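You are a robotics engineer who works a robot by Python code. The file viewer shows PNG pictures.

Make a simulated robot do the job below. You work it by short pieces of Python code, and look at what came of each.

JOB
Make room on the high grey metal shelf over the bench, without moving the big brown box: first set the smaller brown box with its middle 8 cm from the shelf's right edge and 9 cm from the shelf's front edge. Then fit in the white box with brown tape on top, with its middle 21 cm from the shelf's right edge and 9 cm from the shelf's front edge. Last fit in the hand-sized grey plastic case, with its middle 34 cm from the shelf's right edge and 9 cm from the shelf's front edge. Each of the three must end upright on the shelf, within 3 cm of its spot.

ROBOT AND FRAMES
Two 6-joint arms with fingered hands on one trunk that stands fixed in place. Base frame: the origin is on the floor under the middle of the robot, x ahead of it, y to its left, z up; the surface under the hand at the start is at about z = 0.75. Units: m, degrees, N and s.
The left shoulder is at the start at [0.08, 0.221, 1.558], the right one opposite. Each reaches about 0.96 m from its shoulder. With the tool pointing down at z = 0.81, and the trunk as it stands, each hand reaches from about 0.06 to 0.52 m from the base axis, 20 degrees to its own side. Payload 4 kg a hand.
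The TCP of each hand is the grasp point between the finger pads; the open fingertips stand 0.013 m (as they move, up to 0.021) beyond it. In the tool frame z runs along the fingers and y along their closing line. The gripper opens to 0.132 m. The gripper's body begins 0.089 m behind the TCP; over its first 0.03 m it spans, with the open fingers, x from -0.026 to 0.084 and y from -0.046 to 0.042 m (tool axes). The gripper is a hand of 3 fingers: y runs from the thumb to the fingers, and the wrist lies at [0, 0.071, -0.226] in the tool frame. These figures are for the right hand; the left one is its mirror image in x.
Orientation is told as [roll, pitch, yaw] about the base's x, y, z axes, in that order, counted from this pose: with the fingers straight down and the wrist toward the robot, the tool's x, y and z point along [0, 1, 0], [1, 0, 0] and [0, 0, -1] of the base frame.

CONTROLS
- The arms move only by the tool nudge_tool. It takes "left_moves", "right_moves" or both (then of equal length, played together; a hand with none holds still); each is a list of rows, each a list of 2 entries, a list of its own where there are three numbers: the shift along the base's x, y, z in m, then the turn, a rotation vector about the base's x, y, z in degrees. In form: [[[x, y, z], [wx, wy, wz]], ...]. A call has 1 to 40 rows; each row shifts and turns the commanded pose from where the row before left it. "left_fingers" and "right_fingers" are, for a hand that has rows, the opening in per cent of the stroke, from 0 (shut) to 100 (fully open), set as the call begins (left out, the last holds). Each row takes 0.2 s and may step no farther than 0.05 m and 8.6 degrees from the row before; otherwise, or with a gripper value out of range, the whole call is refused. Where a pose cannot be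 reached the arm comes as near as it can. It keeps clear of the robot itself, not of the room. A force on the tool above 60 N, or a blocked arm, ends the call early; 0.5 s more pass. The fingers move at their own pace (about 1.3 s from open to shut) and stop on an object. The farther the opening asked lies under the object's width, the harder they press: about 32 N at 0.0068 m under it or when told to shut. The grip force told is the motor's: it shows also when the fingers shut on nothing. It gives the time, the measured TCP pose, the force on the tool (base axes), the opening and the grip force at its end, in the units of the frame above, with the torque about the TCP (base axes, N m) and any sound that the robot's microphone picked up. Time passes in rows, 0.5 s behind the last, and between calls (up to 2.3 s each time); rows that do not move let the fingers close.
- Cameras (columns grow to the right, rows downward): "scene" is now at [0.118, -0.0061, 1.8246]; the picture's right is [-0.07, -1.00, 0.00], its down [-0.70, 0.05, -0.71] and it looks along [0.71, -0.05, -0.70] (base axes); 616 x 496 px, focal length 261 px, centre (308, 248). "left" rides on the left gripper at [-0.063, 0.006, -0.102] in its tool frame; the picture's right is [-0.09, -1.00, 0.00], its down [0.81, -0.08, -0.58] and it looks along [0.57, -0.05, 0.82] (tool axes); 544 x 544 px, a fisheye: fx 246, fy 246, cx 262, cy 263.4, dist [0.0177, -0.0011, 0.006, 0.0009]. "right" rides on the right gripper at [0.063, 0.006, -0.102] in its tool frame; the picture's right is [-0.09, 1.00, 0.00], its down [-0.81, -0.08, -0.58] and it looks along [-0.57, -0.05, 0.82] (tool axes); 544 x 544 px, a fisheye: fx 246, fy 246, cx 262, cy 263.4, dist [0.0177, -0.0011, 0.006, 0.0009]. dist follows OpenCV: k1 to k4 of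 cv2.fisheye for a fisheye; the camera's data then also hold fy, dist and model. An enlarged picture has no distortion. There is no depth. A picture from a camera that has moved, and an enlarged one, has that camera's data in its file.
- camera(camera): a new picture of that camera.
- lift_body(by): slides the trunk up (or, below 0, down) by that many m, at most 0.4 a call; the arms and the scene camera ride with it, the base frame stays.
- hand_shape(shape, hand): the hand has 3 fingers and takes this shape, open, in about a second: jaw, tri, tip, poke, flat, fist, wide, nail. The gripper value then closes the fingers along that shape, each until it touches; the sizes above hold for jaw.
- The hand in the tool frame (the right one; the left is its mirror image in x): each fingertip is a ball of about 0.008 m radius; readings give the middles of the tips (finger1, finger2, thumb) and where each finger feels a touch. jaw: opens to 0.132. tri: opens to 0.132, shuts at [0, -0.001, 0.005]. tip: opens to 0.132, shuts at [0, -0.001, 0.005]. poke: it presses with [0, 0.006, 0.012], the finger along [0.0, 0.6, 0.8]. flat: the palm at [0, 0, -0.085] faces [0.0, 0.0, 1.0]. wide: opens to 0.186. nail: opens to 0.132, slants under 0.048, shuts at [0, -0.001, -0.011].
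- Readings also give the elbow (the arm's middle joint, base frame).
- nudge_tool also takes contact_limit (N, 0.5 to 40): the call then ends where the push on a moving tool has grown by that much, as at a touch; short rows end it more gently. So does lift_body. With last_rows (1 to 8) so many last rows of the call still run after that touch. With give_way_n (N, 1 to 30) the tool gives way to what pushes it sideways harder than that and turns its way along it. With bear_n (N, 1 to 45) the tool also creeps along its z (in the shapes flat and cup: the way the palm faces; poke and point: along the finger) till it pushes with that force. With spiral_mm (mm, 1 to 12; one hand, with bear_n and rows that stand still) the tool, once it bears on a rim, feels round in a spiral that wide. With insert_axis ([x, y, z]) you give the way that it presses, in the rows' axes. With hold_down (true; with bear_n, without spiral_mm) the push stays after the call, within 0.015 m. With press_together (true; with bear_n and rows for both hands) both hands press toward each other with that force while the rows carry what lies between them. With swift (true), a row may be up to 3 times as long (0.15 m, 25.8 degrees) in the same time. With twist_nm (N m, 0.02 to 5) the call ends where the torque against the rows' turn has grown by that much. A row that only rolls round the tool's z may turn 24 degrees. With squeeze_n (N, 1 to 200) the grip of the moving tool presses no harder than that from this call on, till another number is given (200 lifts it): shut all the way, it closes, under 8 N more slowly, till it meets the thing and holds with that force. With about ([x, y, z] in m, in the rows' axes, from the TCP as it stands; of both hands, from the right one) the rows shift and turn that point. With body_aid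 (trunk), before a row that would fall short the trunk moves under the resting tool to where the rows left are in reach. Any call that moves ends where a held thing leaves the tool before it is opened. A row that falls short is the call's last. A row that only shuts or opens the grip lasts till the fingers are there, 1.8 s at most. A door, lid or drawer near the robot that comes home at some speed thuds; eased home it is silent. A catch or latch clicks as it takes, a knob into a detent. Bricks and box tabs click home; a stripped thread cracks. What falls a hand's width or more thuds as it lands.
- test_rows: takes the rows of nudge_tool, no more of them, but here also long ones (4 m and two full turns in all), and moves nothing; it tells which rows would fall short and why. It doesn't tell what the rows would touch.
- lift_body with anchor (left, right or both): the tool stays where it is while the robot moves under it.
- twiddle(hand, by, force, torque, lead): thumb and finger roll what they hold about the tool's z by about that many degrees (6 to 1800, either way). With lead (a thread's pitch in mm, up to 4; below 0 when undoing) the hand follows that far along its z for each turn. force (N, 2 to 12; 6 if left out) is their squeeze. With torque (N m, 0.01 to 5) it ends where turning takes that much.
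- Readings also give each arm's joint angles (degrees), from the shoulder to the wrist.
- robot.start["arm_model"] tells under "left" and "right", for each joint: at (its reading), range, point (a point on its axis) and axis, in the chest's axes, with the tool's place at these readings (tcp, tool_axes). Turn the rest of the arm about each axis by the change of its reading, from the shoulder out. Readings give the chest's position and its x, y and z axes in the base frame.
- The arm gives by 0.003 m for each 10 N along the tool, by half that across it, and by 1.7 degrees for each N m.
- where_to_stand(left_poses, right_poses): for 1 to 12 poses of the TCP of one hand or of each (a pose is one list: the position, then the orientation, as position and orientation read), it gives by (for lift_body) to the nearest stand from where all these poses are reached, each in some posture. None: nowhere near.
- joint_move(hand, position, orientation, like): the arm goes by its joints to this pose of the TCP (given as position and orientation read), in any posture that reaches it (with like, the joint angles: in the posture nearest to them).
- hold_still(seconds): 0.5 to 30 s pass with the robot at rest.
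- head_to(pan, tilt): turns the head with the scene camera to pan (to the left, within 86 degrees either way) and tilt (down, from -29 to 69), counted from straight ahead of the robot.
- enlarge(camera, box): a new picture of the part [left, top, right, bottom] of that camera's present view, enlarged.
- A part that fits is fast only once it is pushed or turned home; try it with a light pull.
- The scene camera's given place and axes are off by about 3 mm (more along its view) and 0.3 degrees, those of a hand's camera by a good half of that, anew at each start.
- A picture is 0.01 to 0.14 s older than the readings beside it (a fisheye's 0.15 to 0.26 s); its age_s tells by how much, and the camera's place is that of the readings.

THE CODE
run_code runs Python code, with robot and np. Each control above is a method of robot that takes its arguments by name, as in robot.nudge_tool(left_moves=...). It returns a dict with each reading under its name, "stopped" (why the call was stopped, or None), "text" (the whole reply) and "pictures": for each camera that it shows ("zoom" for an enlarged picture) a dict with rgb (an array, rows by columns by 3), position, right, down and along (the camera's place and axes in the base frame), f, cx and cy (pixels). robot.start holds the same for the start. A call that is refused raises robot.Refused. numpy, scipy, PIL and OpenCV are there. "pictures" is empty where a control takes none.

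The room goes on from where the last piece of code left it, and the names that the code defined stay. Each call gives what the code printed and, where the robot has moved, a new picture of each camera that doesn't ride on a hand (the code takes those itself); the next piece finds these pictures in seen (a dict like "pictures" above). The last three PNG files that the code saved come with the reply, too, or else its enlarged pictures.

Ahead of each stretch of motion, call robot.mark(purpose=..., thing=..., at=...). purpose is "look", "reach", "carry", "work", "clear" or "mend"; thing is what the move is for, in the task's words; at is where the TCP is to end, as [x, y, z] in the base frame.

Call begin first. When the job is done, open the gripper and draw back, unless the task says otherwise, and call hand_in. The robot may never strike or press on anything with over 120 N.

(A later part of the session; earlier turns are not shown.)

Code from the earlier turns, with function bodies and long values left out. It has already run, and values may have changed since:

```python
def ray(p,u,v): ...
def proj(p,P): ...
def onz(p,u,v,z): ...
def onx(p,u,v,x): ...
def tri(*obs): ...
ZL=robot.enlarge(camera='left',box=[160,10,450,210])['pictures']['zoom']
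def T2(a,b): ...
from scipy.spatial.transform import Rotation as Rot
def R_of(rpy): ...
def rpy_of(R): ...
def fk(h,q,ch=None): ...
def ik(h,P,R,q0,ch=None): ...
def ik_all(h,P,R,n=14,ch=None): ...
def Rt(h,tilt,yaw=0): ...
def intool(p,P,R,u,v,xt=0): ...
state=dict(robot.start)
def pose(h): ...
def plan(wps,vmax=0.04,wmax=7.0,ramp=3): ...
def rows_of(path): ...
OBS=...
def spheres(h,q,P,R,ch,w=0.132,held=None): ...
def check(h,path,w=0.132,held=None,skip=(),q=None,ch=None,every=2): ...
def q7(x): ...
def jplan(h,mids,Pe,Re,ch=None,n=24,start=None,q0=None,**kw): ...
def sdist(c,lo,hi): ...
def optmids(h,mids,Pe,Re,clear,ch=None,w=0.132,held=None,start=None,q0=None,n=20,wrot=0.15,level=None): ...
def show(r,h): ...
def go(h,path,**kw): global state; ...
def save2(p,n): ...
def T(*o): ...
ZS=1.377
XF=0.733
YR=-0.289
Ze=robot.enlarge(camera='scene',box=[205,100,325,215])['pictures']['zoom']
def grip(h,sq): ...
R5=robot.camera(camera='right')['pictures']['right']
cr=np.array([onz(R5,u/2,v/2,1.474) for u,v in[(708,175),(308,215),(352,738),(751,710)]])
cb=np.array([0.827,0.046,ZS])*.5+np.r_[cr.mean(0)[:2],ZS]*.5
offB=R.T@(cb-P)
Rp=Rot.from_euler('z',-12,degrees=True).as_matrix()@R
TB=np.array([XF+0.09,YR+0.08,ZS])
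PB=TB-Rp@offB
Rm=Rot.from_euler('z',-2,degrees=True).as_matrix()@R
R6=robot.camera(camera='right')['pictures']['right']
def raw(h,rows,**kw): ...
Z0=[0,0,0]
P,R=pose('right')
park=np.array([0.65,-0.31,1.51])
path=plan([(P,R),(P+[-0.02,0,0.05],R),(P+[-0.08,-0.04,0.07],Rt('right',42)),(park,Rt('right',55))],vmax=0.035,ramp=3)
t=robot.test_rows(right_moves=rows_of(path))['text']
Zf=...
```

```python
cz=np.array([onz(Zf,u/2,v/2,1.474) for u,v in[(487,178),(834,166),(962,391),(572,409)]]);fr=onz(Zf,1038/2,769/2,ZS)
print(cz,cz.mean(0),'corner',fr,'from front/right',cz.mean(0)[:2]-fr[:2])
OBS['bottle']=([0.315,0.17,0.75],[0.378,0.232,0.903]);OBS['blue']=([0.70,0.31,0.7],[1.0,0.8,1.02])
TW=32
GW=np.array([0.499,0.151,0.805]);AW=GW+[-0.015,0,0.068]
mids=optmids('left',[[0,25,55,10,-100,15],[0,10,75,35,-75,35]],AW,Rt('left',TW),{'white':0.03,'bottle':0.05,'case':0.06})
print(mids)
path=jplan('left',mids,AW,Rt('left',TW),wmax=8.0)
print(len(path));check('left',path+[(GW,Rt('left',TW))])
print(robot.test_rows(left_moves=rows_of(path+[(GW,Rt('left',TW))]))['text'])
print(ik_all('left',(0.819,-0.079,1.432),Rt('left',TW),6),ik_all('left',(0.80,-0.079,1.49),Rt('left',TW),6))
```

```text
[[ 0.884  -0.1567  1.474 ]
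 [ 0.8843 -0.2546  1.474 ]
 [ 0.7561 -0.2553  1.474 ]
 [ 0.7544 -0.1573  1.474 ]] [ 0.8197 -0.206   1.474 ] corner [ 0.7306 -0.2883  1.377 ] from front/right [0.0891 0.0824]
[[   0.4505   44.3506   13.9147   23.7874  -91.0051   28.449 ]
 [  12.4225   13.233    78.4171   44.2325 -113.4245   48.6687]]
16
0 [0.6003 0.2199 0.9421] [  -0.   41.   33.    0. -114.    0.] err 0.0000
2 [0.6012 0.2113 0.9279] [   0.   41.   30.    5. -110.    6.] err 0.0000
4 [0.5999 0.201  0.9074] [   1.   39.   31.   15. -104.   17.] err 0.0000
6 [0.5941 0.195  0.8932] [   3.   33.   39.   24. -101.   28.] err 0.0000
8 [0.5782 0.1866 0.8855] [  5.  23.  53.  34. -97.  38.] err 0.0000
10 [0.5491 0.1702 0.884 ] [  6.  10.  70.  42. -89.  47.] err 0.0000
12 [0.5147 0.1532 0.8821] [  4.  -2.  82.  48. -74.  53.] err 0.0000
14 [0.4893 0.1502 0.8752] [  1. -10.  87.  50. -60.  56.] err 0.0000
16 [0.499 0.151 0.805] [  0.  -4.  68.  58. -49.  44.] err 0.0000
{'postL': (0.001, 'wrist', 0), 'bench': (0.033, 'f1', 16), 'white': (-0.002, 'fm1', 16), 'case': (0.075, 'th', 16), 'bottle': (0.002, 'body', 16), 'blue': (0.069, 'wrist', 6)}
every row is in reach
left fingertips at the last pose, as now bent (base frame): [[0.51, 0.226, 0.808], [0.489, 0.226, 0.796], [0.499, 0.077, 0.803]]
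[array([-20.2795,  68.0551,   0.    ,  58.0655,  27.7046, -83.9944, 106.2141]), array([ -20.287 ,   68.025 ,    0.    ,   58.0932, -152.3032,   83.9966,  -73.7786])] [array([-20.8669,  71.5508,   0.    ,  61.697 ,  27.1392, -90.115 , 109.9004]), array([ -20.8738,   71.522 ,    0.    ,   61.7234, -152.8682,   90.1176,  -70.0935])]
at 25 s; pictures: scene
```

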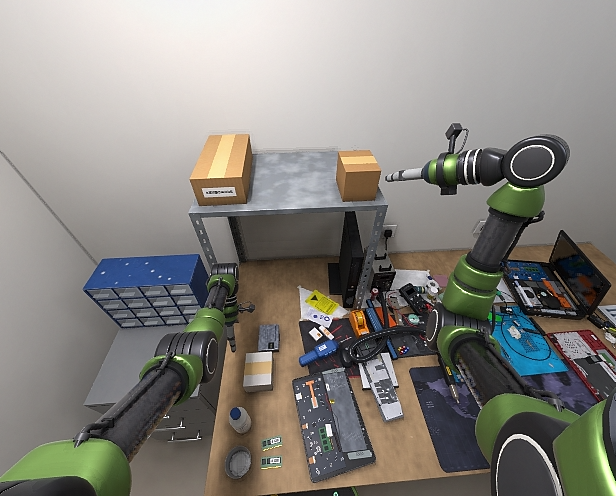

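```python
OBS['brown']=([0.756,-0.256,ZS],[0.886,-0.157,1.474])
TW=25
print([q.round() for P_ in[(0.819,-0.079,1.432),(0.81,-0.079,1.48)] for q in ik_all('left',P_,Rt('left',TW),6) if q[5]<0])
GW=np.array([0.500,0.151,0.805]);AW=GW+[-0.008,0,0.066]
mids=optmids('left',[[0,35,35,15,-100,20],[6,12,75,40,-95,45]],AW,Rt('left',TW),{'white':0.025,'bottle':0.04,'case':0.06},wrot=0.08)
path=jplan('left',mids,AW,Rt('left',TW),wmax=8.0)
print(len(path));check('left',path+[(GW,Rt('left',TW))])
t=robot.test_rows(left_moves=rows_of(path+[(GW,Rt('left',TW))]))['text'];print(t)
```

```text
[array([-20.,  74.,   0.,  47.,  30., -85., 108.]), array([-20.,  78.,   0.,  48.,  30., -89., 110.])]
16
0 [0.6003 0.2199 0.9421] [  -0.   41.   33.    0. -114.    0.] err 0.0000
2 [0.5985 0.2131 0.9288] [   0.   43.   26.    5. -109.    6.] err 0.0000
4 [0.5873 0.204  0.9092] [   2.   43.   22.   15. -105.   16.] err 0.0000
6 [0.5744 0.1969 0.8917] [   5.   37.   29.   26. -103.   25.] err 0.0000
8 [0.5555 0.1862 0.8783] [   8.   25.   46.   38. -101.   34.] err 0.0000
10 [0.528  0.1689 0.8734] [  8.  11.  66.  45. -93.  45.] err 0.0000
12 [0.5055 0.1553 0.8723] [  4.  -1.  79.  47. -78.  55.] err 0.0000
14 [0.494  0.1513 0.8713] [  1.  -6.  85.  47. -65.  63.] err 0.0000
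16 [0.5   0.151 0.805] [  0.  -2.  68.  52. -55.  53.] err 0.0000
{'postL': (0.0, 'wrist', 2), 'bench': (0.034, 'f1', 16), 'white': (0.0, 'fm1', 16), 'case': (0.075, 'th', 16), 'bottle': (0.022, 'body', 16), 'blue': (0.051, 'wrist', 6)}
every row is in reach
left fingertips at the last pose, as now bent (base frame): [[0.511, 0.226, 0.806], [0.489, 0.226, 0.796], [0.5, 0.077, 0.802]]
at 25 s; pictures: scene
```

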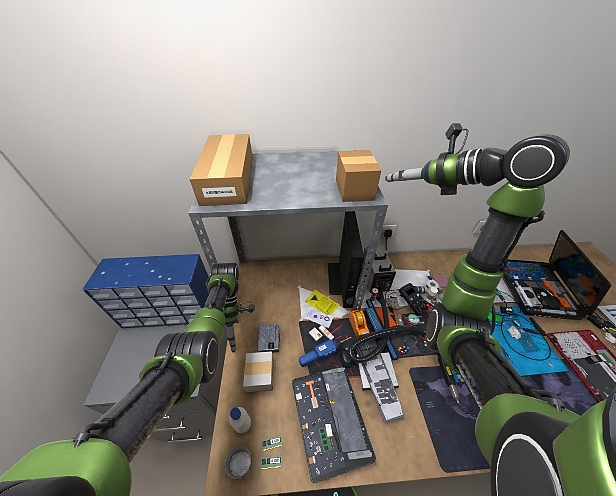

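```python
mids=optmids('left',[[0,28,50,12,-108,18],[6,10,78,40,-98,45]],AW,Rt('left',TW),{'white':0.03,'bottle':0.04,'case':0.06,'postL':0.012},wrot=0.08,n=12)
path=jplan('left',mids,AW,Rt('left',TW),wmax=8.0)
print(len(path));check('left',path)
q=state['left_joint angles']
for P_,R_ in path[:8]:
    q,_=ik('left',P_,R_,q);print('wrist',fk('left',q)[2][5])
t=robot.test_rows(left_moves=rows_of(path+[(GW,Rt('left',TW))]))['text'];print(t)
```

```text
16
0 [0.6003 0.2199 0.9421] [  -0.   41.   33.    0. -114.    0.] err 0.0000
2 [0.5993 0.2144 0.9305] [   0.   39.   35.    4. -112.    6.] err 0.0000
4 [0.5925 0.2045 0.9096] [   2.   33.   41.   14. -108.   17.] err 0.0000
6 [0.579  0.1951 0.8928] [   3.   26.   50.   24. -103.   28.] err 0.0000
8 [0.5597 0.1846 0.8821] [  5.  18.  60.  33. -98.  37.] err 0.0000
10 [0.5365 0.1718 0.8769] [  5.   9.  71.  40. -89.  47.] err 0.0000
12 [0.5123 0.1588 0.8739] [  3.  -0.  80.  45. -77.  56.] err 0.0000
14 [0.4954 0.152  0.8715] [  1.  -6.  85.  46. -65.  63.] err 0.0000
15 [0.492 0.151 0.871] [  0.  -7.  86.  46. -63.  64.] err 0.0000
{'postL': (0.001, 'wrist', 0), 'bench': (0.1, 'f1', 15), 'white': (0.03, 'th', 10), 'case': (0.108, 'th', 8), 'bottle': (0.047, 'palm', 15), 'blue': (0.071, 'f1', 3)}
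wrist [0.6717 0.2199 1.1674]
wrist [0.6687 0.2211 1.1643]
wrist [0.6622 0.2238 1.1582]
wrist [0.6516 0.2288 1.1493]
wrist [0.6377 0.2357 1.1395]
wrist [0.6216 0.243  1.1302]
wrist [0.603  0.2501 1.1214]
wrist [0.5815 0.256  1.1134]
every row is in reach
left fingertips at the last pose, as now bent (base frame): [[0.511, 0.225, 0.807], [0.489, 0.225, 0.797], [0.5, 0.076, 0.803]]
at 25 s; pictures: scene
```

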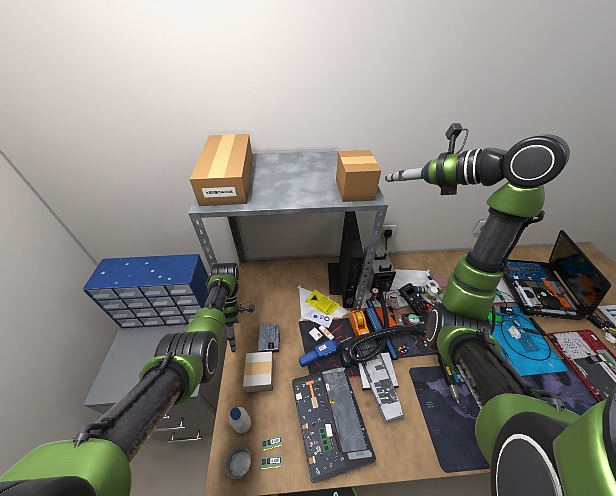

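```python
robot.mark(purpose='reach',thing='white box with brown tape',at=GW.tolist())
r=go('left',path,left_fingers=93)
L2=robot.camera(camera='left')['pictures']['left'];save2(L2,'L2')
Zh=robot.enlarge(camera='scene',box=[205,310,315,440])['pictures']['zoom'];save2(Zh,'Zh')
```

```text
stopped: None
  time_s 29.2
  left_position [0.4909, 0.1503, 0.8708]
  left_orientation [-24.9, -0.1, 89.9]
  left_force [0.4, 0.4, 0.3]
  left_wrist_torque [-0.01, -0.02, -0.01]
  left_grip_width 0.1211
  left_gripper_force 0.0
  left_shape jaw
  left_fingertips [[-0.0118, 0.0697, 0.0058], [0.0126, 0.0689, 0.0048], [-0.0002, -0.0711, 0.0037]]
  left_joint angles [0.0, -8.0, 0.0, 86.6, 46.2, -63.0, 64.5]
  left_elbow [0.0627, 0.2216, 1.182]
  left joints allow a turn about the tool's z of [270.0, -60.0]
  trunk travel left (down, up) [-0.811, 0.029]
  chest position [0.0033, -0.0015, 1.5572]
at 29 s; pictures: scene, L2.png, Zh.png
```

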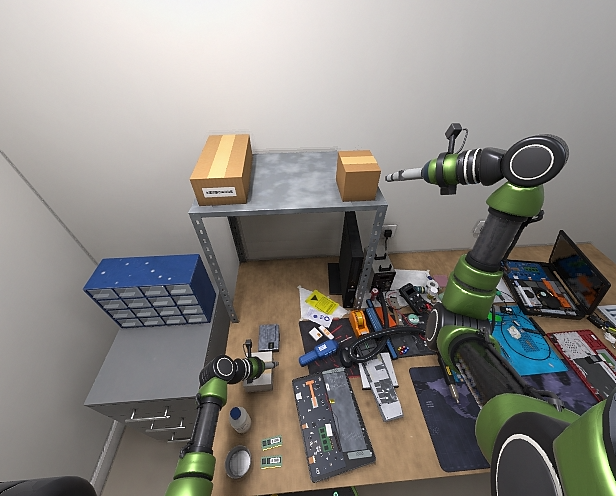

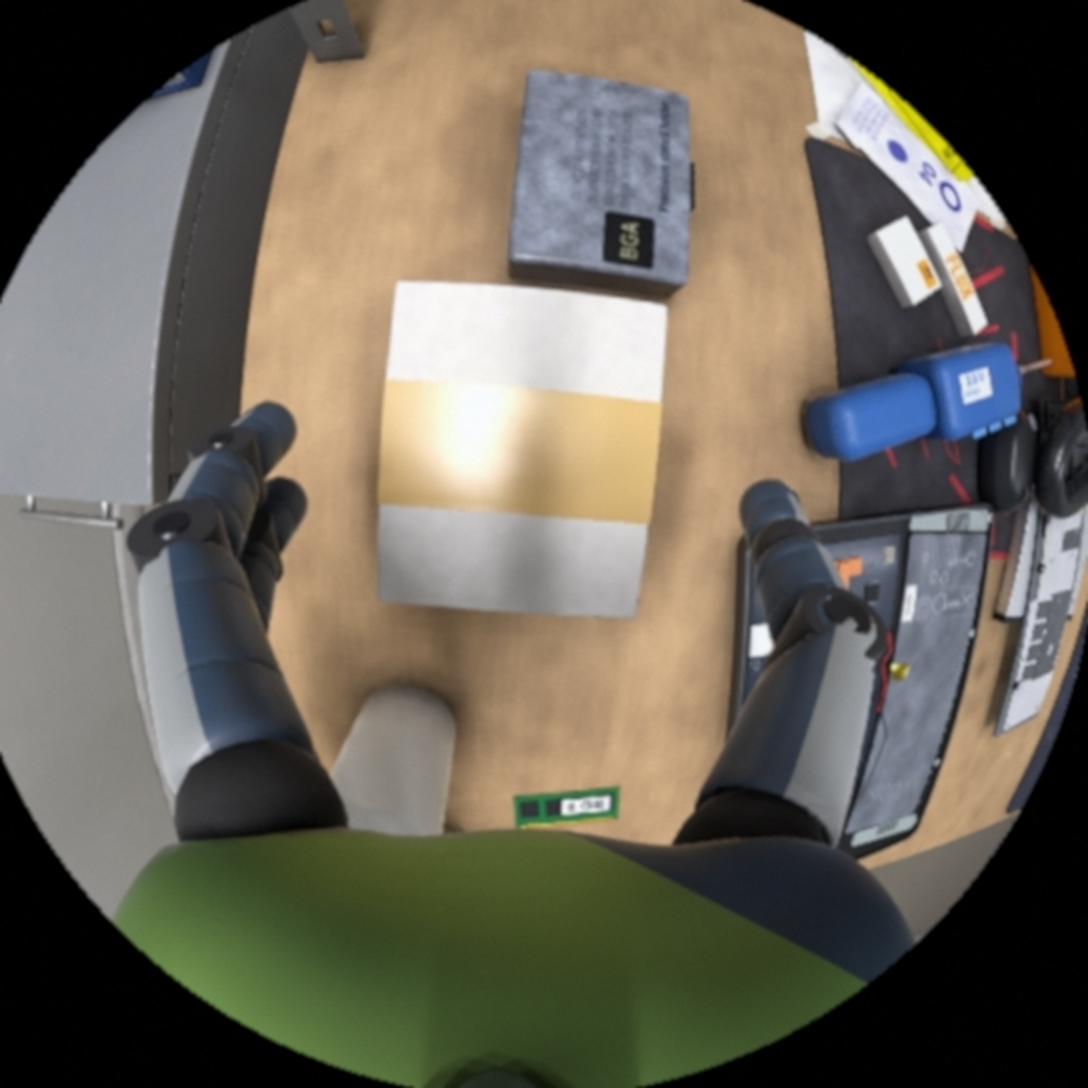

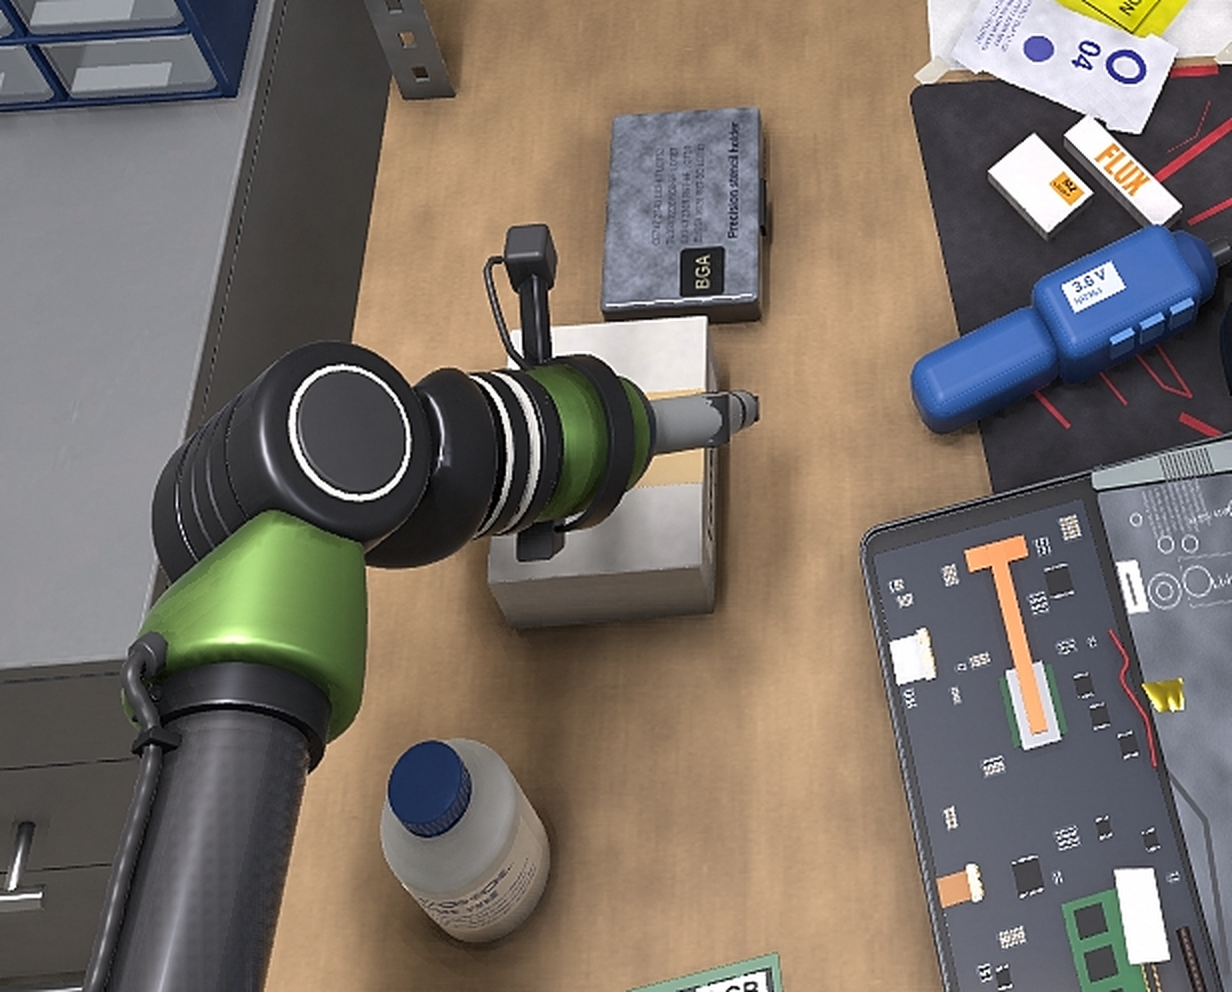

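```python
W=[T((L2,*a),(ZL,*b)) for a,b in[((397,281),(343,656)),((667,304),(392,400)),((636,617),(664,436)),((380,600),(550,677))]]
for w in W: print(w)
print(np.mean([w[0] for w in W],0))
print('label');
for a,b in[((656,217),(260,397)),((653,268),(312,402)),((603,261),(307,468)),((606,211),(256,463))]: print(T((L2,*a),(ZL,*b)))
print('case');
for a,b in[((528,69),(102,545)),((688,94),(76,315)),((688,281),(329,350)),((509,257),(302,564))]: print(T((L2,*a),(ZL,*b)))
print('post',T((L2,364,56),(ZL,90,699)))
```

```text
(array([0.5586, 0.201 , 0.8168]), [0.0007, 0.0007])
(array([0.559 , 0.1027, 0.8181]), [0.0004, 0.0004])
(array([0.4413, 0.1023, 0.8183]), [0.0005, 0.0005])
(array([0.4419, 0.1995, 0.8218]), [0.0014, 0.0014])
[0.5002 0.1514 0.8187]
label
(array([0.6139, 0.0979, 0.7799]), [0.0007, 0.0007])
(array([0.5889, 0.0969, 0.7764]), [0.0002, 0.0002])
(array([0.5878, 0.1206, 0.778 ]), [0.0004, 0.0004])
(array([0.6142, 0.1207, 0.7769]), [0.0007, 0.0007])
case
(array([0.6996, 0.1631, 0.7735]), [0.0006, 0.0006])
(array([0.6973, 0.0802, 0.7769]), [0.0003, 0.0003])
(array([0.5841, 0.0811, 0.7805]), [0.0002, 0.0002])
(array([0.5844, 0.1619, 0.7788]), [0.0001, 0.0001])
post (array([0.7315, 0.2612, 0.7504]), [0.0012, 0.0012])
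at 29 s; pictures: none, as the robot has not moved
```

```python
GW=np.array([0.499,0.1514,0.799])
path=plan([pose('left'),(GW,Rt('left',TW))],vmax=0.02,ramp=1)
r=go('left',path,contact_limit=6)
L3=robot.camera(camera='left')['pictures']['left']
if r['stopped'] is None and np.linalg.norm(r['left_force'])<4 and not any(r.get('left_touch') or []):
    # check from the picture that the box is still between the fingers
    save2(L3,'L3')
    im=L3['rgb'].astype(float);s=[im[int(v),int(u)].round() for u,v in[proj(L3,(0.5+dx,0.1514+dy,0.819)) for dx in(-.05,.05) for dy in(-.04,.04)]];print(s)
    if all(x[2]>0.88*x[0] and x[0]>90 for x in s): r=grip('left',25)
L4=robot.camera(camera='left')['pictures']['left'];save2(L4,'L4')
```

```text
stopped: None
  time_s 32.7
  left_position [0.4974, 0.1538, 0.7993]
  left_orientation [-24.9, -0.1, 89.9]
  left_force [-0.2, -0.2, 0.0]
  left_wrist_torque [0.01, 0.0, 0.01]
  left_grip_width 0.1211
  left_gripper_force 0.2
  left_shape jaw
  left_fingertips [[-0.0118, 0.0697, 0.0058], [0.0126, 0.0689, 0.0048], [-0.0002, -0.0711, 0.0037]]
  left_joint angles [0.6, -1.9, 0.0, 67.5, 52.2, -54.8, 52.5]
  left_elbow [0.1054, 0.2208, 1.182]
  left joints allow a turn about the tool's z of [270.0, -60.0]
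  trunk travel left (down, up) [-0.811, 0.029]
  chest position [0.0036, -0.0014, 1.5572]
[array([133., 129., 127.]), array([95., 94., 91.]), array([254., 254., 254.]), array([254., 255., 255.])]
stopped: None
  time_s 34.4
  left_position [0.4992, 0.1524, 0.8001]
  left_orientation [-24.9, -0.2, 89.8]
  left_force [0.0, -1.4, 0.0]
  left_mean force [0.17, -0.24, -0.03]
  left_wrist_torque [0.14, -0.05, 0.02]
  left_grip_width 0.0932
  left_gripper_force 25.3
  left_shape jaw
  left_fingertips [[-0.0129, 0.053, 0.006], [0.0119, 0.053, 0.0047], [0.0003, -0.0576, 0.0049]]
  left_touch [[-0.012, 0.0477, 0.0049], [0.0116, 0.0479, 0.0043], [-0.0008, -0.052, 0.0037]]
  left_joint angles [0.4, -2.0, 0.0, 67.5, 52.0, -54.6, 52.7]
  left_elbow [0.1054, 0.2208, 1.182]
  left joints allow a turn about the tool's z of [270.0, -60.0]
  trunk travel left (down, up) [-0.811, 0.029]
  chest position [0.0037, -0.0023, 1.5578]
at 34 s; pictures: scene, L3.png, L4.png
```

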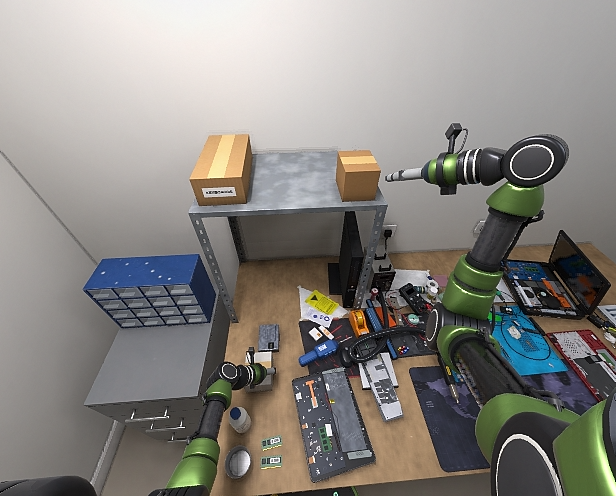

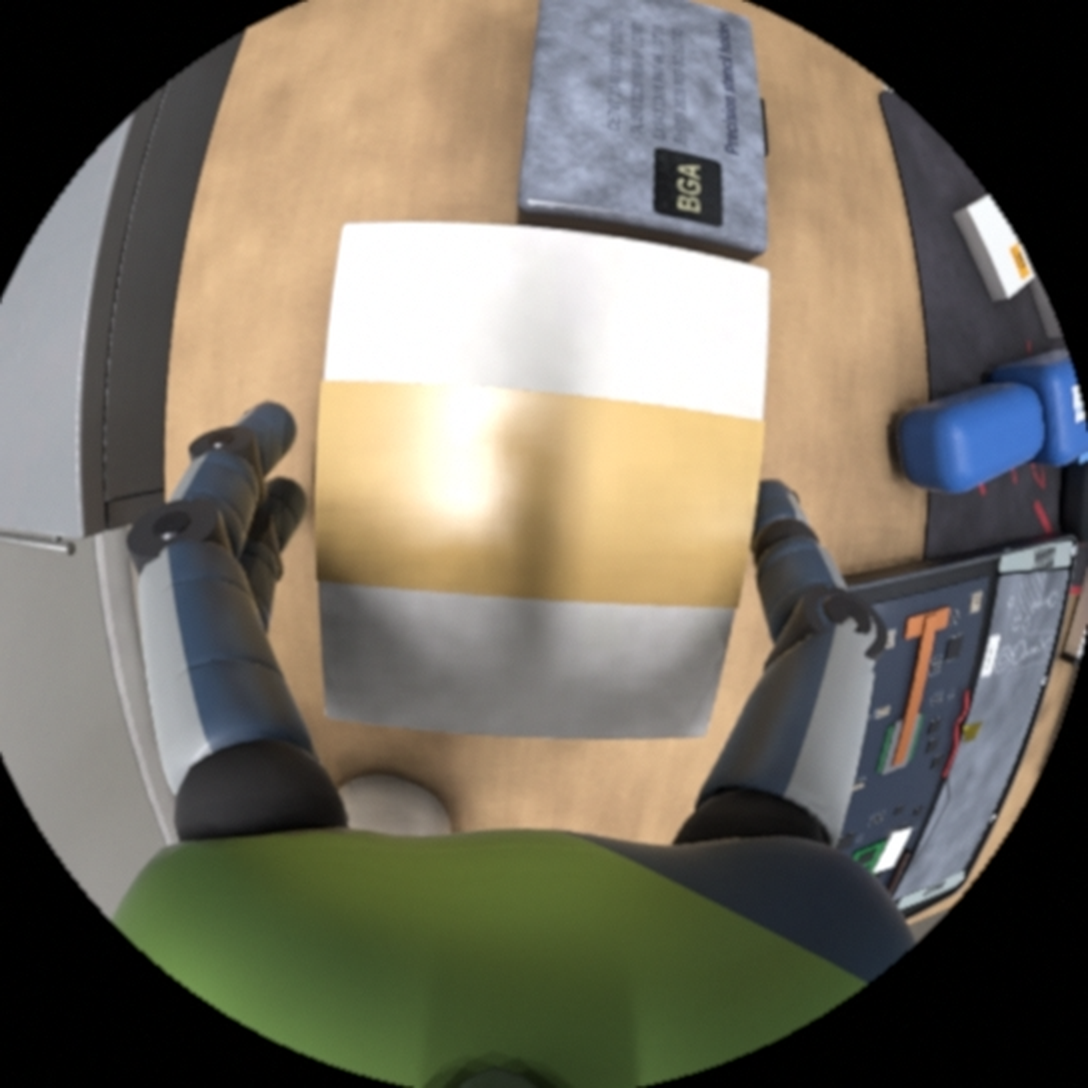

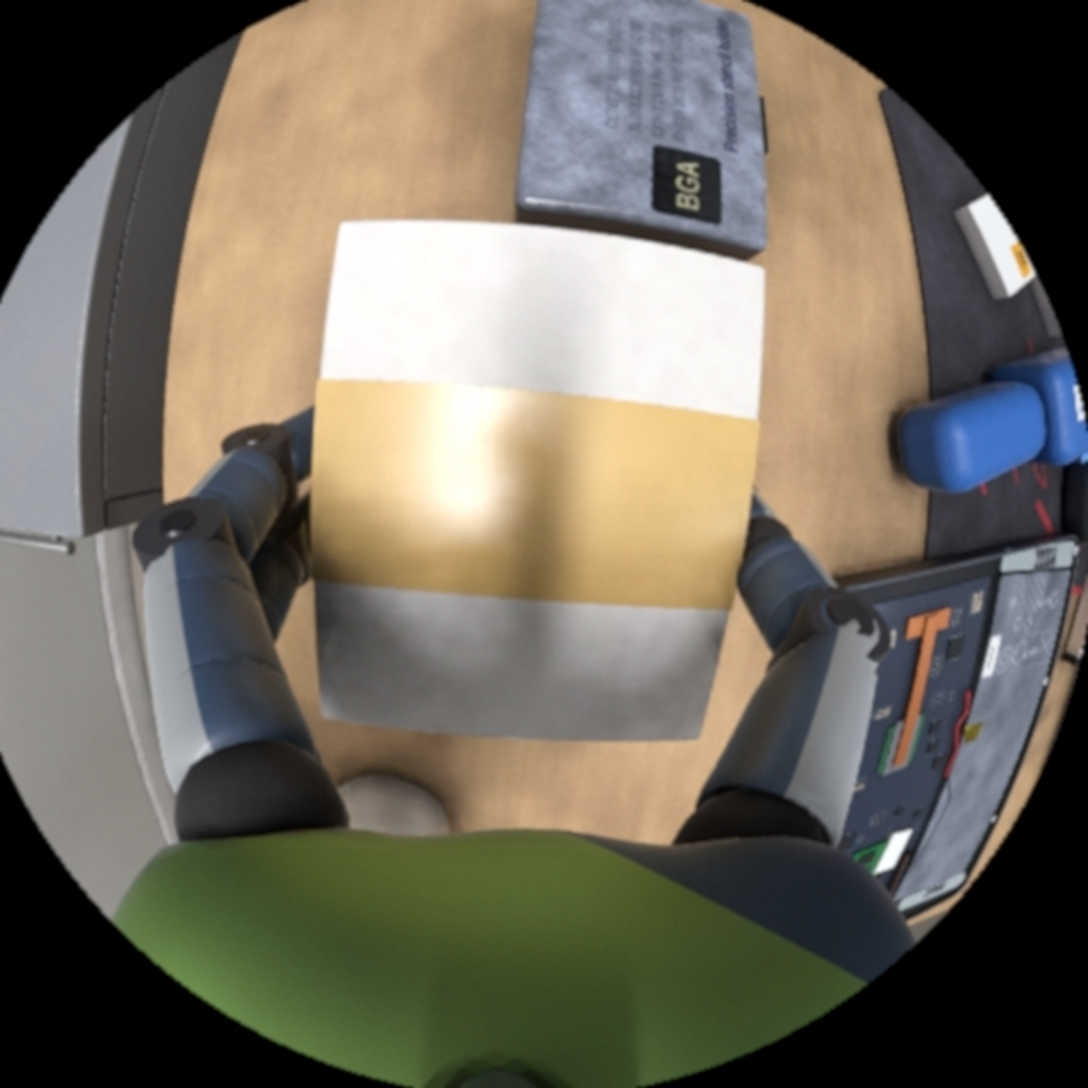

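```python
Pz=np.array([0.8074,0.0422,1.5095]);Rz=R_of([30.0,-0.1,-78.3])
print('right hand at 0.1185')
for n,uv,xt in[('thumb knuckle',(430,340),0),('thumb mid',(435,400),0),('thumb dist',(434,455),0),('nail',(433,495),0),('f2 knuckle',(917,370),-.012),('f2 dist',(929,432),-.012),('f2 tip',(915,470),-.012),('f1 knuckle',(889,255),.012),('f1 dist',(902,300),.012)]:
    print(n,intool(Ze,Pz,Rz,uv[0]/2,uv[1]/2,xt))
Zi=robot.enlarge(camera='scene',box=[215,345,290,400])['pictures']['zoom'];save2(Zi,'Zi')
P,R=pose('left')
for uv in[(888,640),(870,600),(862,700),(830,585),(795,535)]: print(uv,intool(L4,P,R,uv[0]/2,uv[1]/2,0),intool(L4,P,R,uv[0]/2,uv[1]/2,-0.008))
for uv in[(133,540),(145,600),(150,680),(190,490),(222,445)]: print(uv,intool(L4,P,R,uv[0]/2,uv[1]/2,-0.012),intool(L4,P,R,uv[0]/2,uv[1]/2,-0.02))
```

```text
right hand at 0.1185
thumb knuckle [ 0.     -0.0699 -0.0669]
thumb mid [-0.     -0.0709 -0.0411]
thumb dist [-0.     -0.0737 -0.016 ]
nail [ 0.     -0.0758  0.0034]
f2 knuckle [-0.012   0.0707 -0.0449]
f2 dist [-0.012   0.078  -0.0141]
f2 tip [-0.012   0.0755  0.0047]
f1 knuckle [ 0.012   0.0655 -0.0662]
f1 dist [ 0.012   0.0716 -0.0461]
(888, 640) [ 0.     -0.0812 -0.0467] [-0.008  -0.0703 -0.054 ]
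(870, 600) [ 0.     -0.0839 -0.0337] [-0.008  -0.0726 -0.0426]
(862, 700) [ 0.     -0.0642 -0.0616] [-0.008  -0.0555 -0.067 ]
(830, 585) [ 0.     -0.0738 -0.0286] [-0.008  -0.0638 -0.0382]
(795, 535) [ 0.     -0.0733 -0.0086] [-0.008  -0.0633 -0.0208]
(133, 540) [-0.012   0.0726 -0.0453] [-0.02    0.0617 -0.0545]
(145, 600) [-0.012   0.0594 -0.0593] [-0.02    0.0507 -0.0663]
(150, 680) [-0.012   0.0494 -0.0733] [-0.02    0.0422 -0.0781]
(190, 490) [-0.012   0.0699 -0.0273] [-0.02    0.0594 -0.0393]
(222, 445) [-0.012   0.0736 -0.0065] [-0.02    0.0626 -0.0218]
at 34 s; pictures: Zi.png
```

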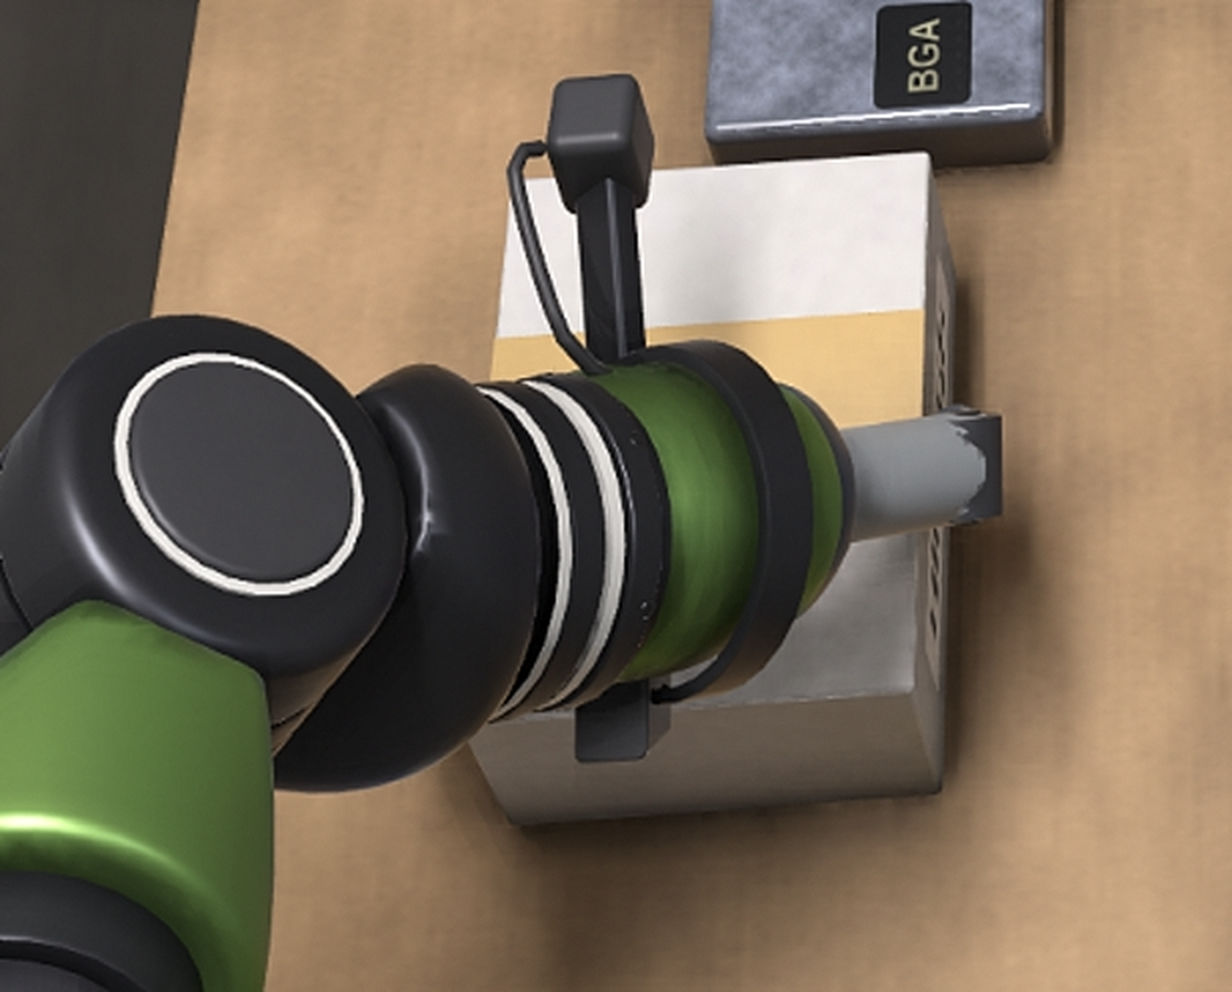

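```python
P,R=pose('left')
cr=np.array([onz(L4,u/2,v/2,0.819) for u,v in[(342,222),(764,267),(700,738),(321,716)]]);print(cr,cr.mean(0))
cw=np.array([0.5003,0.1512,0.75]);offW=R.T@(cw-P)
heldW=[R.T@(cw+[dx,dy,dz]-P) for dx in(-.059,.059) for dy in(-.049,0,.049) for dz in(0,.035,.069)]
PW=np.array([XF+0.09,YR+0.211,ZS])-R@offW;print(PW)
def rot(ax,a): return Rot.from_euler(ax,a,degrees=True).as_matrix()
up=lambda a: rot('y',-a)
wps=[(P,R),(P+[0.003,-0.002,0.06],R),((0.545,0.10,1.10),R),((0.595,0.03,1.36),rot('z',6)@up(4)@R),((0.645,-0.015,1.475),rot('z',6)@up(6)@R),((0.74,-0.055,1.485),up(2)@R),(PW+[0,0.005,0.018],R)]
path=plan(wps,vmax=0.042,ramp=3)
print(len(path));check('left',path,w=0.1,held=heldW,skip=('white',))
print(robot.test_rows(left_moves=rows_of(path))['text'])
```

```text
[[0.5587 0.1962 0.819 ]
 [0.5586 0.1012 0.819 ]
 [0.4424 0.1014 0.819 ]
 [0.443  0.1976 0.819 ]] [0.5006 0.1491 0.819 ]
[ 0.8219 -0.0768  1.4271]
26
0 [0.4992 0.1524 0.8001] [  1.  -1.  66.  52. -55.  52.] err 0.0000
2 [0.5006 0.1516 0.8352] [  1.  -4.  76.  49. -59.  59.] err 0.0000
4 [0.5077 0.1451 0.9105] [ -1.  -6.  92.  44. -68.  70.] err 0.0000
6 [0.522  0.1286 0.9894] [ -3.  -5. 103.  40. -76.  82.] err 0.0000
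8 [0.5385 0.1082 1.067 ] [ -6.  -0. 112.  37. -84.  92.] err 0.0000
10 [0.5529 0.0892 1.1454] [ -9.   6. 118.  35. -92. 102.] err 0.0000
12 [0.5659 0.0695 1.2238] [-12.  15. 122.  33. -99. 111.] err 0.0000
14 [0.5806 0.0481 1.3015] [ -16.   25.  123.   29. -106.  119.] err 0.0000
16 [0.5998 0.0245 1.3775] [ -19.   36.  120.   27. -111.  124.] err 0.0000
18 [0.6243 0.0005 1.4517] [ -21.   48.  112.   26. -114.  126.] err 0.0000
20 [ 0.6858 -0.0356  1.482 ] [ -21.   58.   95.   27. -109.  122.] err 0.0000
22 [ 0.763 -0.061  1.481] [-20.  69.  69.  30. -99. 115.] err 0.0000
24 [ 0.8127 -0.0707  1.4522] [-19.  75.  50.  30. -88. 108.] err 0.0000
25 [ 0.8219 -0.0718  1.4451] [-19.  76.  45.  30. -86. 107.] err 0.0000
{'shelf': (0.018, 'held', 25), 'big': (0.104, 'held', 19), 'brown': (0.018, 'th', 25), 'bench': (0.0, 'held', 0), 'case': (0.024, 'held', 1), 'bottle': (0.019, 'body', 0)}
every row is in reach
left fingertips at the last pose, as now bent (base frame): [[0.834, -0.019, 1.446], [0.812, -0.019, 1.436], [0.823, -0.129, 1.442]]
at 34 s; pictures: scene
```

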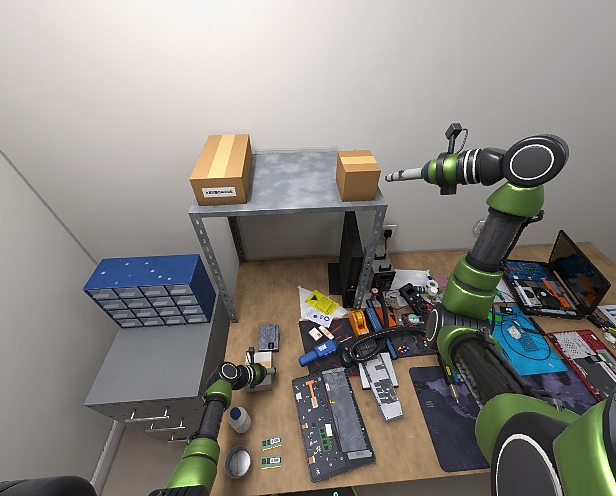

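```python
cw=np.array([0.5003,0.150,0.75]);offW=R.T@(cw-P);PW=np.array([XF+0.09,YR+0.211,ZS])-R@offW
wps=[(P,R),(P+[0.003,-0.002,0.06],R),((0.545,0.10,1.10),R),((0.60,0.03,1.36),rot('z',6)@up(7)@R),((0.645,-0.012,1.475),rot('z',6)@up(10)@R),((0.74,-0.052,1.485),up(3)@R),(PW+[0,0.005,0.018],R)]
path=plan(wps,vmax=0.042,ramp=3)
check('left',path,w=0.1,held=heldW,skip=('white',),every=3)
print([round(min(sdist(p+r_@h_,*OBS['shelf']) for h_ in heldW),3) for p,r_ in path[14:]])
t=robot.test_rows(left_moves=rows_of(path))['text'];print(t)
if 'every row' in t:
    robot.mark(purpose='carry',thing='white box with brown tape',at=PW.round(3).tolist())
    r=go('left',path)
    L5=robot.camera(camera='left')['pictures']['left'];save2(L5,'L5')
    Zj=robot.enlarge(camera='scene',box=[270,115,395,220])['pictures']['zoom'];save2(Zj,'Zj')
```

```text
0 [0.4992 0.1524 0.8001] [  1.  -1.  66.  52. -55.  52.] err 0.0000
3 [0.503  0.1498 0.87  ] [  0.  -5.  84.  46. -63.  64.] err 0.0000
6 [0.5217 0.1286 0.9891] [ -3.  -5. 103.  40. -76.  82.] err 0.0000
9 [0.5461 0.0987 1.1055] [ -8.   3. 115.  36. -88.  97.] err 0.0000
12 [0.5681 0.0696 1.2225] [-12.  14. 122.  32. -98. 111.] err 0.0000
15 [0.5939 0.0369 1.3378] [ -17.   29.  123.   27. -106.  120.] err 0.0000
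18 [0.6261 0.0028 1.451 ] [ -21.   46.  115.   24. -112.  123.] err 0.0000
21 [ 0.7246 -0.0471  1.4847] [ -20.   63.   84.   29. -104.  118.] err 0.0000
24 [ 0.8127 -0.0693  1.4522] [-19.  75.  50.  30. -88. 108.] err 0.0000
25 [ 0.8219 -0.0706  1.4451] [-19.  76.  45.  30. -86. 107.] err 0.0000
{'shelf': (0.018, 'held', 25), 'big': (0.099, 'held', 19), 'brown': (0.019, 'th', 25), 'bench': (0.0, 'held', 0), 'case': (0.024, 'held', 1), 'bottle': (0.019, 'body', 0)}
[np.float64(0.089), np.float64(0.075), np.float64(0.059), np.float64(0.047), np.float64(0.049), np.float64(0.061), np.float64(0.063), np.float64(0.062), np.float64(0.056), np.float64(0.038), np.float64(0.025), np.float64(0.018)]
every row is in reach
left fingertips at the last pose, as now bent (base frame): [[0.834, -0.018, 1.446], [0.812, -0.018, 1.436], [0.823, -0.128, 1.442]]
stopped: None
  time_s 40.1
  left_position [0.8219, -0.0724, 1.445]
  left_orientation [-25.2, -0.1, 90.3]
  left_force [0.7, -0.5, -4.0]
  left_wrist_torque [-0.02, 0.04, -0.03]
  left_grip_width 0.0927
  left_gripper_force 25.5
  left_shape jaw
  left_fingertips [[-0.0129, 0.053, 0.006], [0.0119, 0.053, 0.0047], [0.0003, -0.056, 0.0036]]
  left_touch [[-0.0121, 0.0476, 0.0049], [0.012, 0.0478, 0.0056], [0.0004, -0.0519, 0.0032]]
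  left_joint angles [-19.1, 74.4, 0.0, 49.6, 29.9, -87.2, 108.7]
  left_elbow [0.43, 0.1011, 1.4932]
  left joints allow a turn about the tool's z of [20.0, -60.0]
  trunk travel left (down, up) [-0.811, 0.029]
  chest position [0.007, -0.0027, 1.5578]
at 40 s; pictures: scene, L5.png, Zj.png
```

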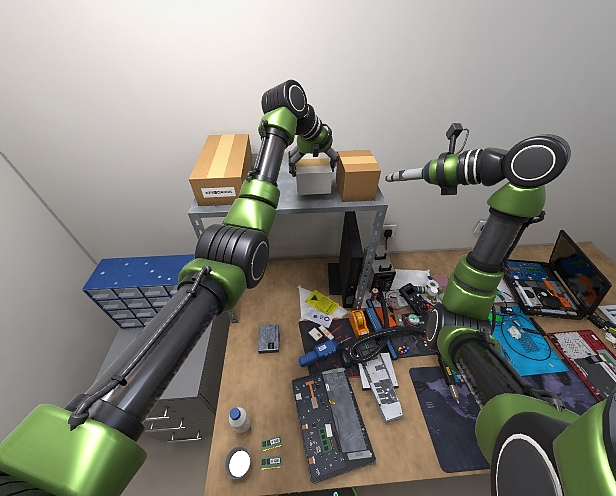

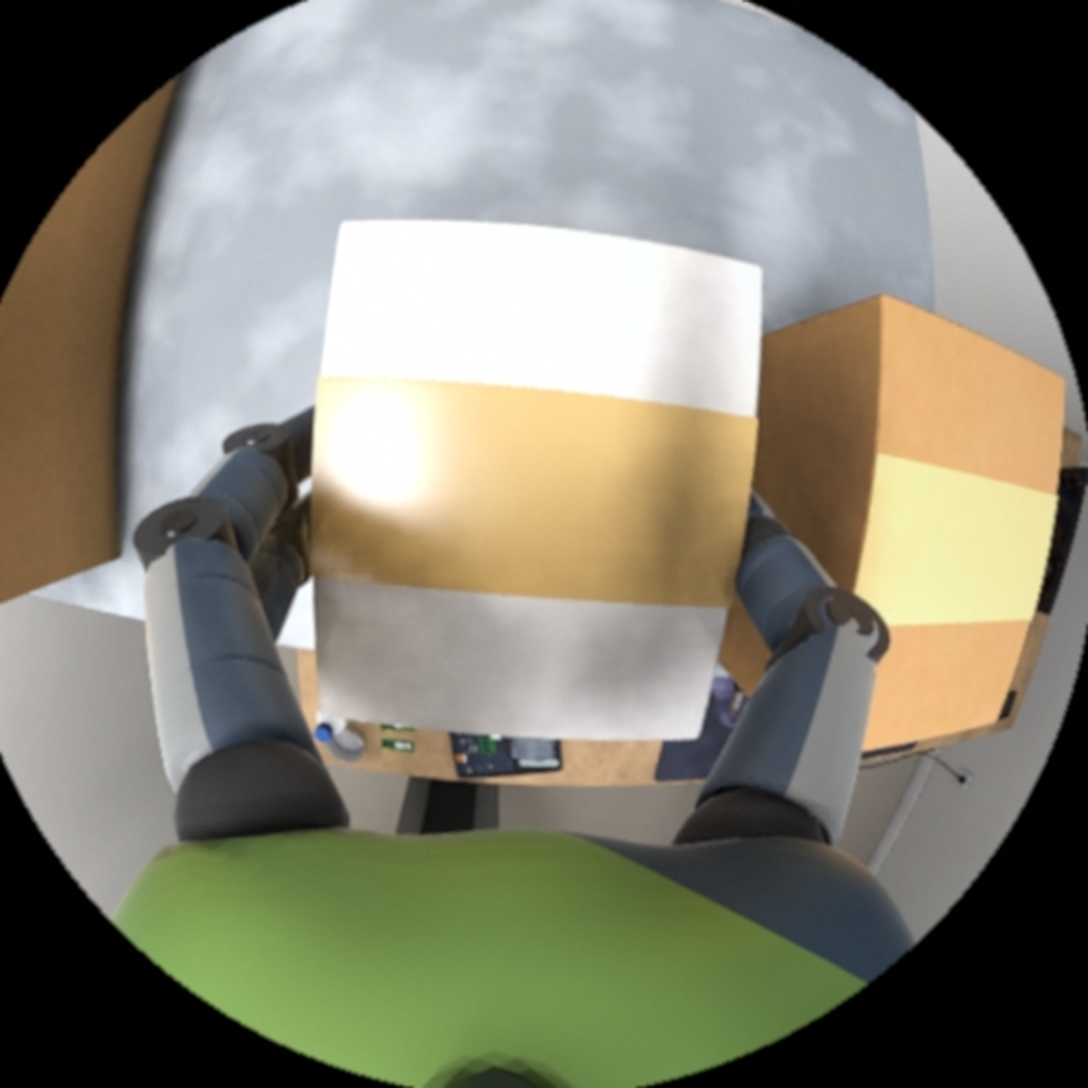

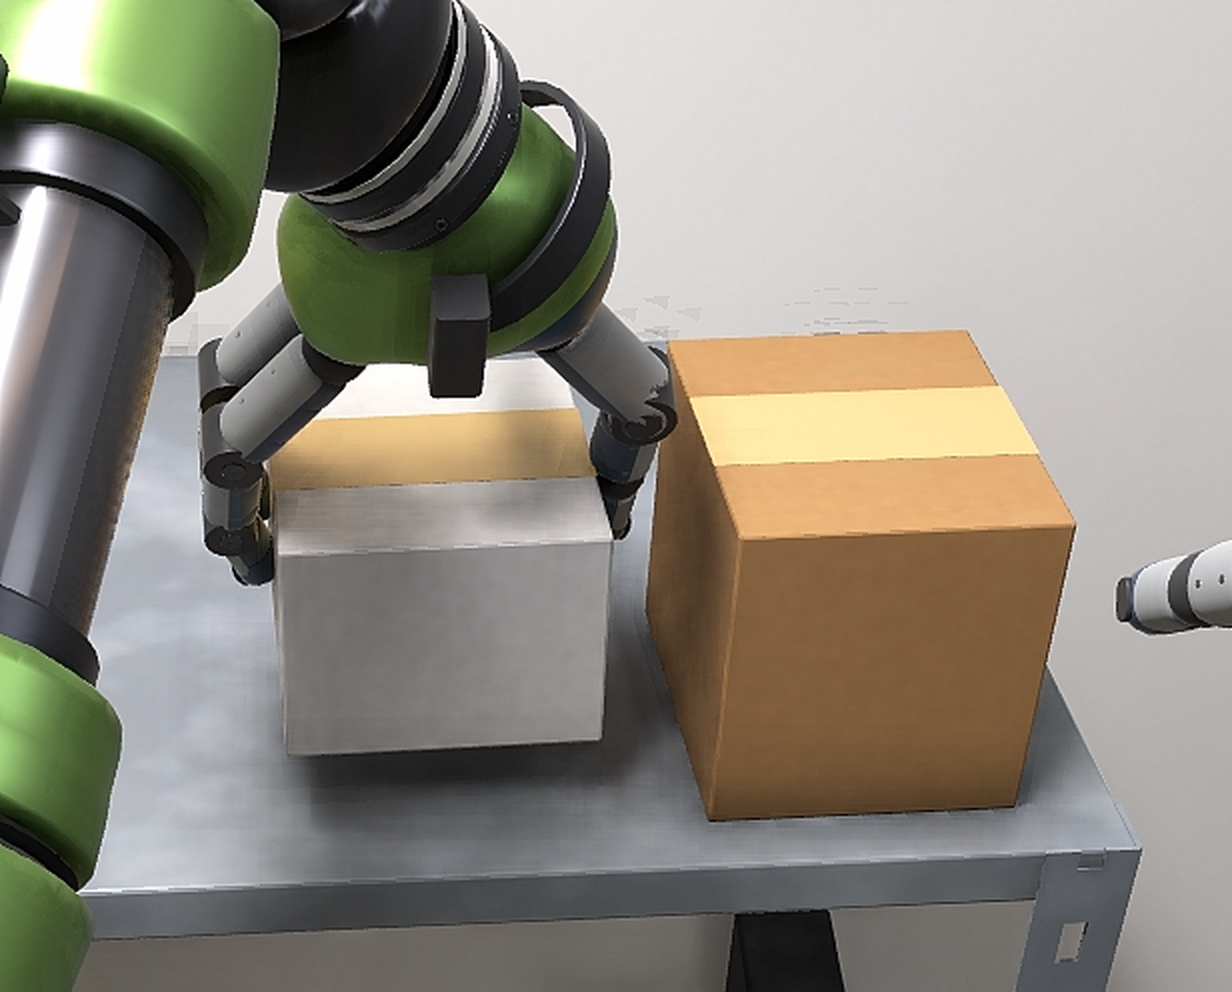

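```python
P,R=pose('left')
print('brown left edge',[onz(L5,u/2,v/2,1.474) for u,v in[(883,294),(877,453)]],[onz(Zj,u/2,v/2,1.474) for u,v in[(668,341),(716,466),(741,539)]])
for n,uv,xt in[('thumb knuckle',(673,380),0),('thumb hinge',(677,415),0.012),('f1 kn',(198,360),-0.012),('f2 kn',(203,470),0.02),('f2 dist',(206,540),0.02)]:
    t_=intool(Zj,P,R,uv[0]/2,uv[1]/2,xt);print(n,t_,P+R@t_)
print('white bottom front',[onz(Zj,u/2,v/2,ZS+0.018) for u,v in[(287,755),(602,740)]],'shelf corner',onz(Zj,1141/2,849/2,ZS))
print('big',onz(L5,120/2,557/2,ZS))
```

```text
brown left edge [array([ 0.8836, -0.1523,  1.474 ]), array([ 0.8447, -0.1527,  1.474 ])] [array([ 0.8834, -0.1565,  1.474 ]), array([ 0.7983, -0.1576,  1.474 ]), array([ 0.7545, -0.1573,  1.474 ])]
thumb knuckle [ 0.     -0.0691 -0.0641] [ 0.795  -0.1418  1.5029]
thumb hinge [ 0.012  -0.069  -0.0637] [ 0.7843 -0.1417  1.4974]
f1 kn [-0.012   0.0674 -0.0652] [ 0.8047 -0.0052  1.5092]
f2 kn [ 0.02    0.0677 -0.0573] [ 0.779  -0.005   1.4885]
f2 dist [ 0.02    0.0679 -0.0249] [ 0.7928 -0.0047  1.4592]
white bottom front [array([ 0.7746, -0.0261,  1.395 ]), array([ 0.7755, -0.1251,  1.395 ])] shelf corner [ 0.7302 -0.2879  1.377 ]
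big [0.7724 0.1183 1.377 ]
at 40 s; pictures: none, as the robot has not moved
```

```python
r=raw('left',[[[-0.001,-0.002,-0.008],Z0],[[-0.001,-0.001,-0.007],Z0]]+[[[0,0,-0.003],Z0]]*5,contact_limit=5)
Zk=robot.enlarge(camera='scene',box=[270,115,395,220])['pictures']['zoom'];save2(Zk,'Zk')
```

```text
stopped: stopped in row 7 (left hand): the force on the tool changed by as much as was asked; the commanded pose now lies on the row's line, as far along as the tool got
  time_s 42.4
  left_position [0.8197, -0.0741, 1.4205]
  left_orientation [-25.1, -0.3, 90.3]
  left_force [-0.4, -0.4, -3.3]
  left_wrist_torque [0.06, -0.02, -0.02]
  left_grip_width 0.0927
  left_gripper_force 25.4
  left_shape jaw
  left_fingertips [[-0.0129, 0.053, 0.006], [0.0119, 0.053, 0.0047], [0.0003, -0.056, 0.0036]]
  left_touch [[-0.0115, 0.0474, 0.0043], [0.0117, 0.0478, 0.0054], [0.0003, -0.0517, 0.0045]]
  left_joint angles [-19.3, 71.0, 0.0, 52.3, 29.6, -86.6, 108.5]
  left_elbow [0.4263, 0.0983, 1.4703]
  left joints allow a turn about the tool's z of [30.0, -60.0]
  trunk travel left (down, up) [-0.811, 0.029]
  chest position [0.0068, -0.0026, 1.5577]
at 42 s; pictures: scene, Zk.png
```

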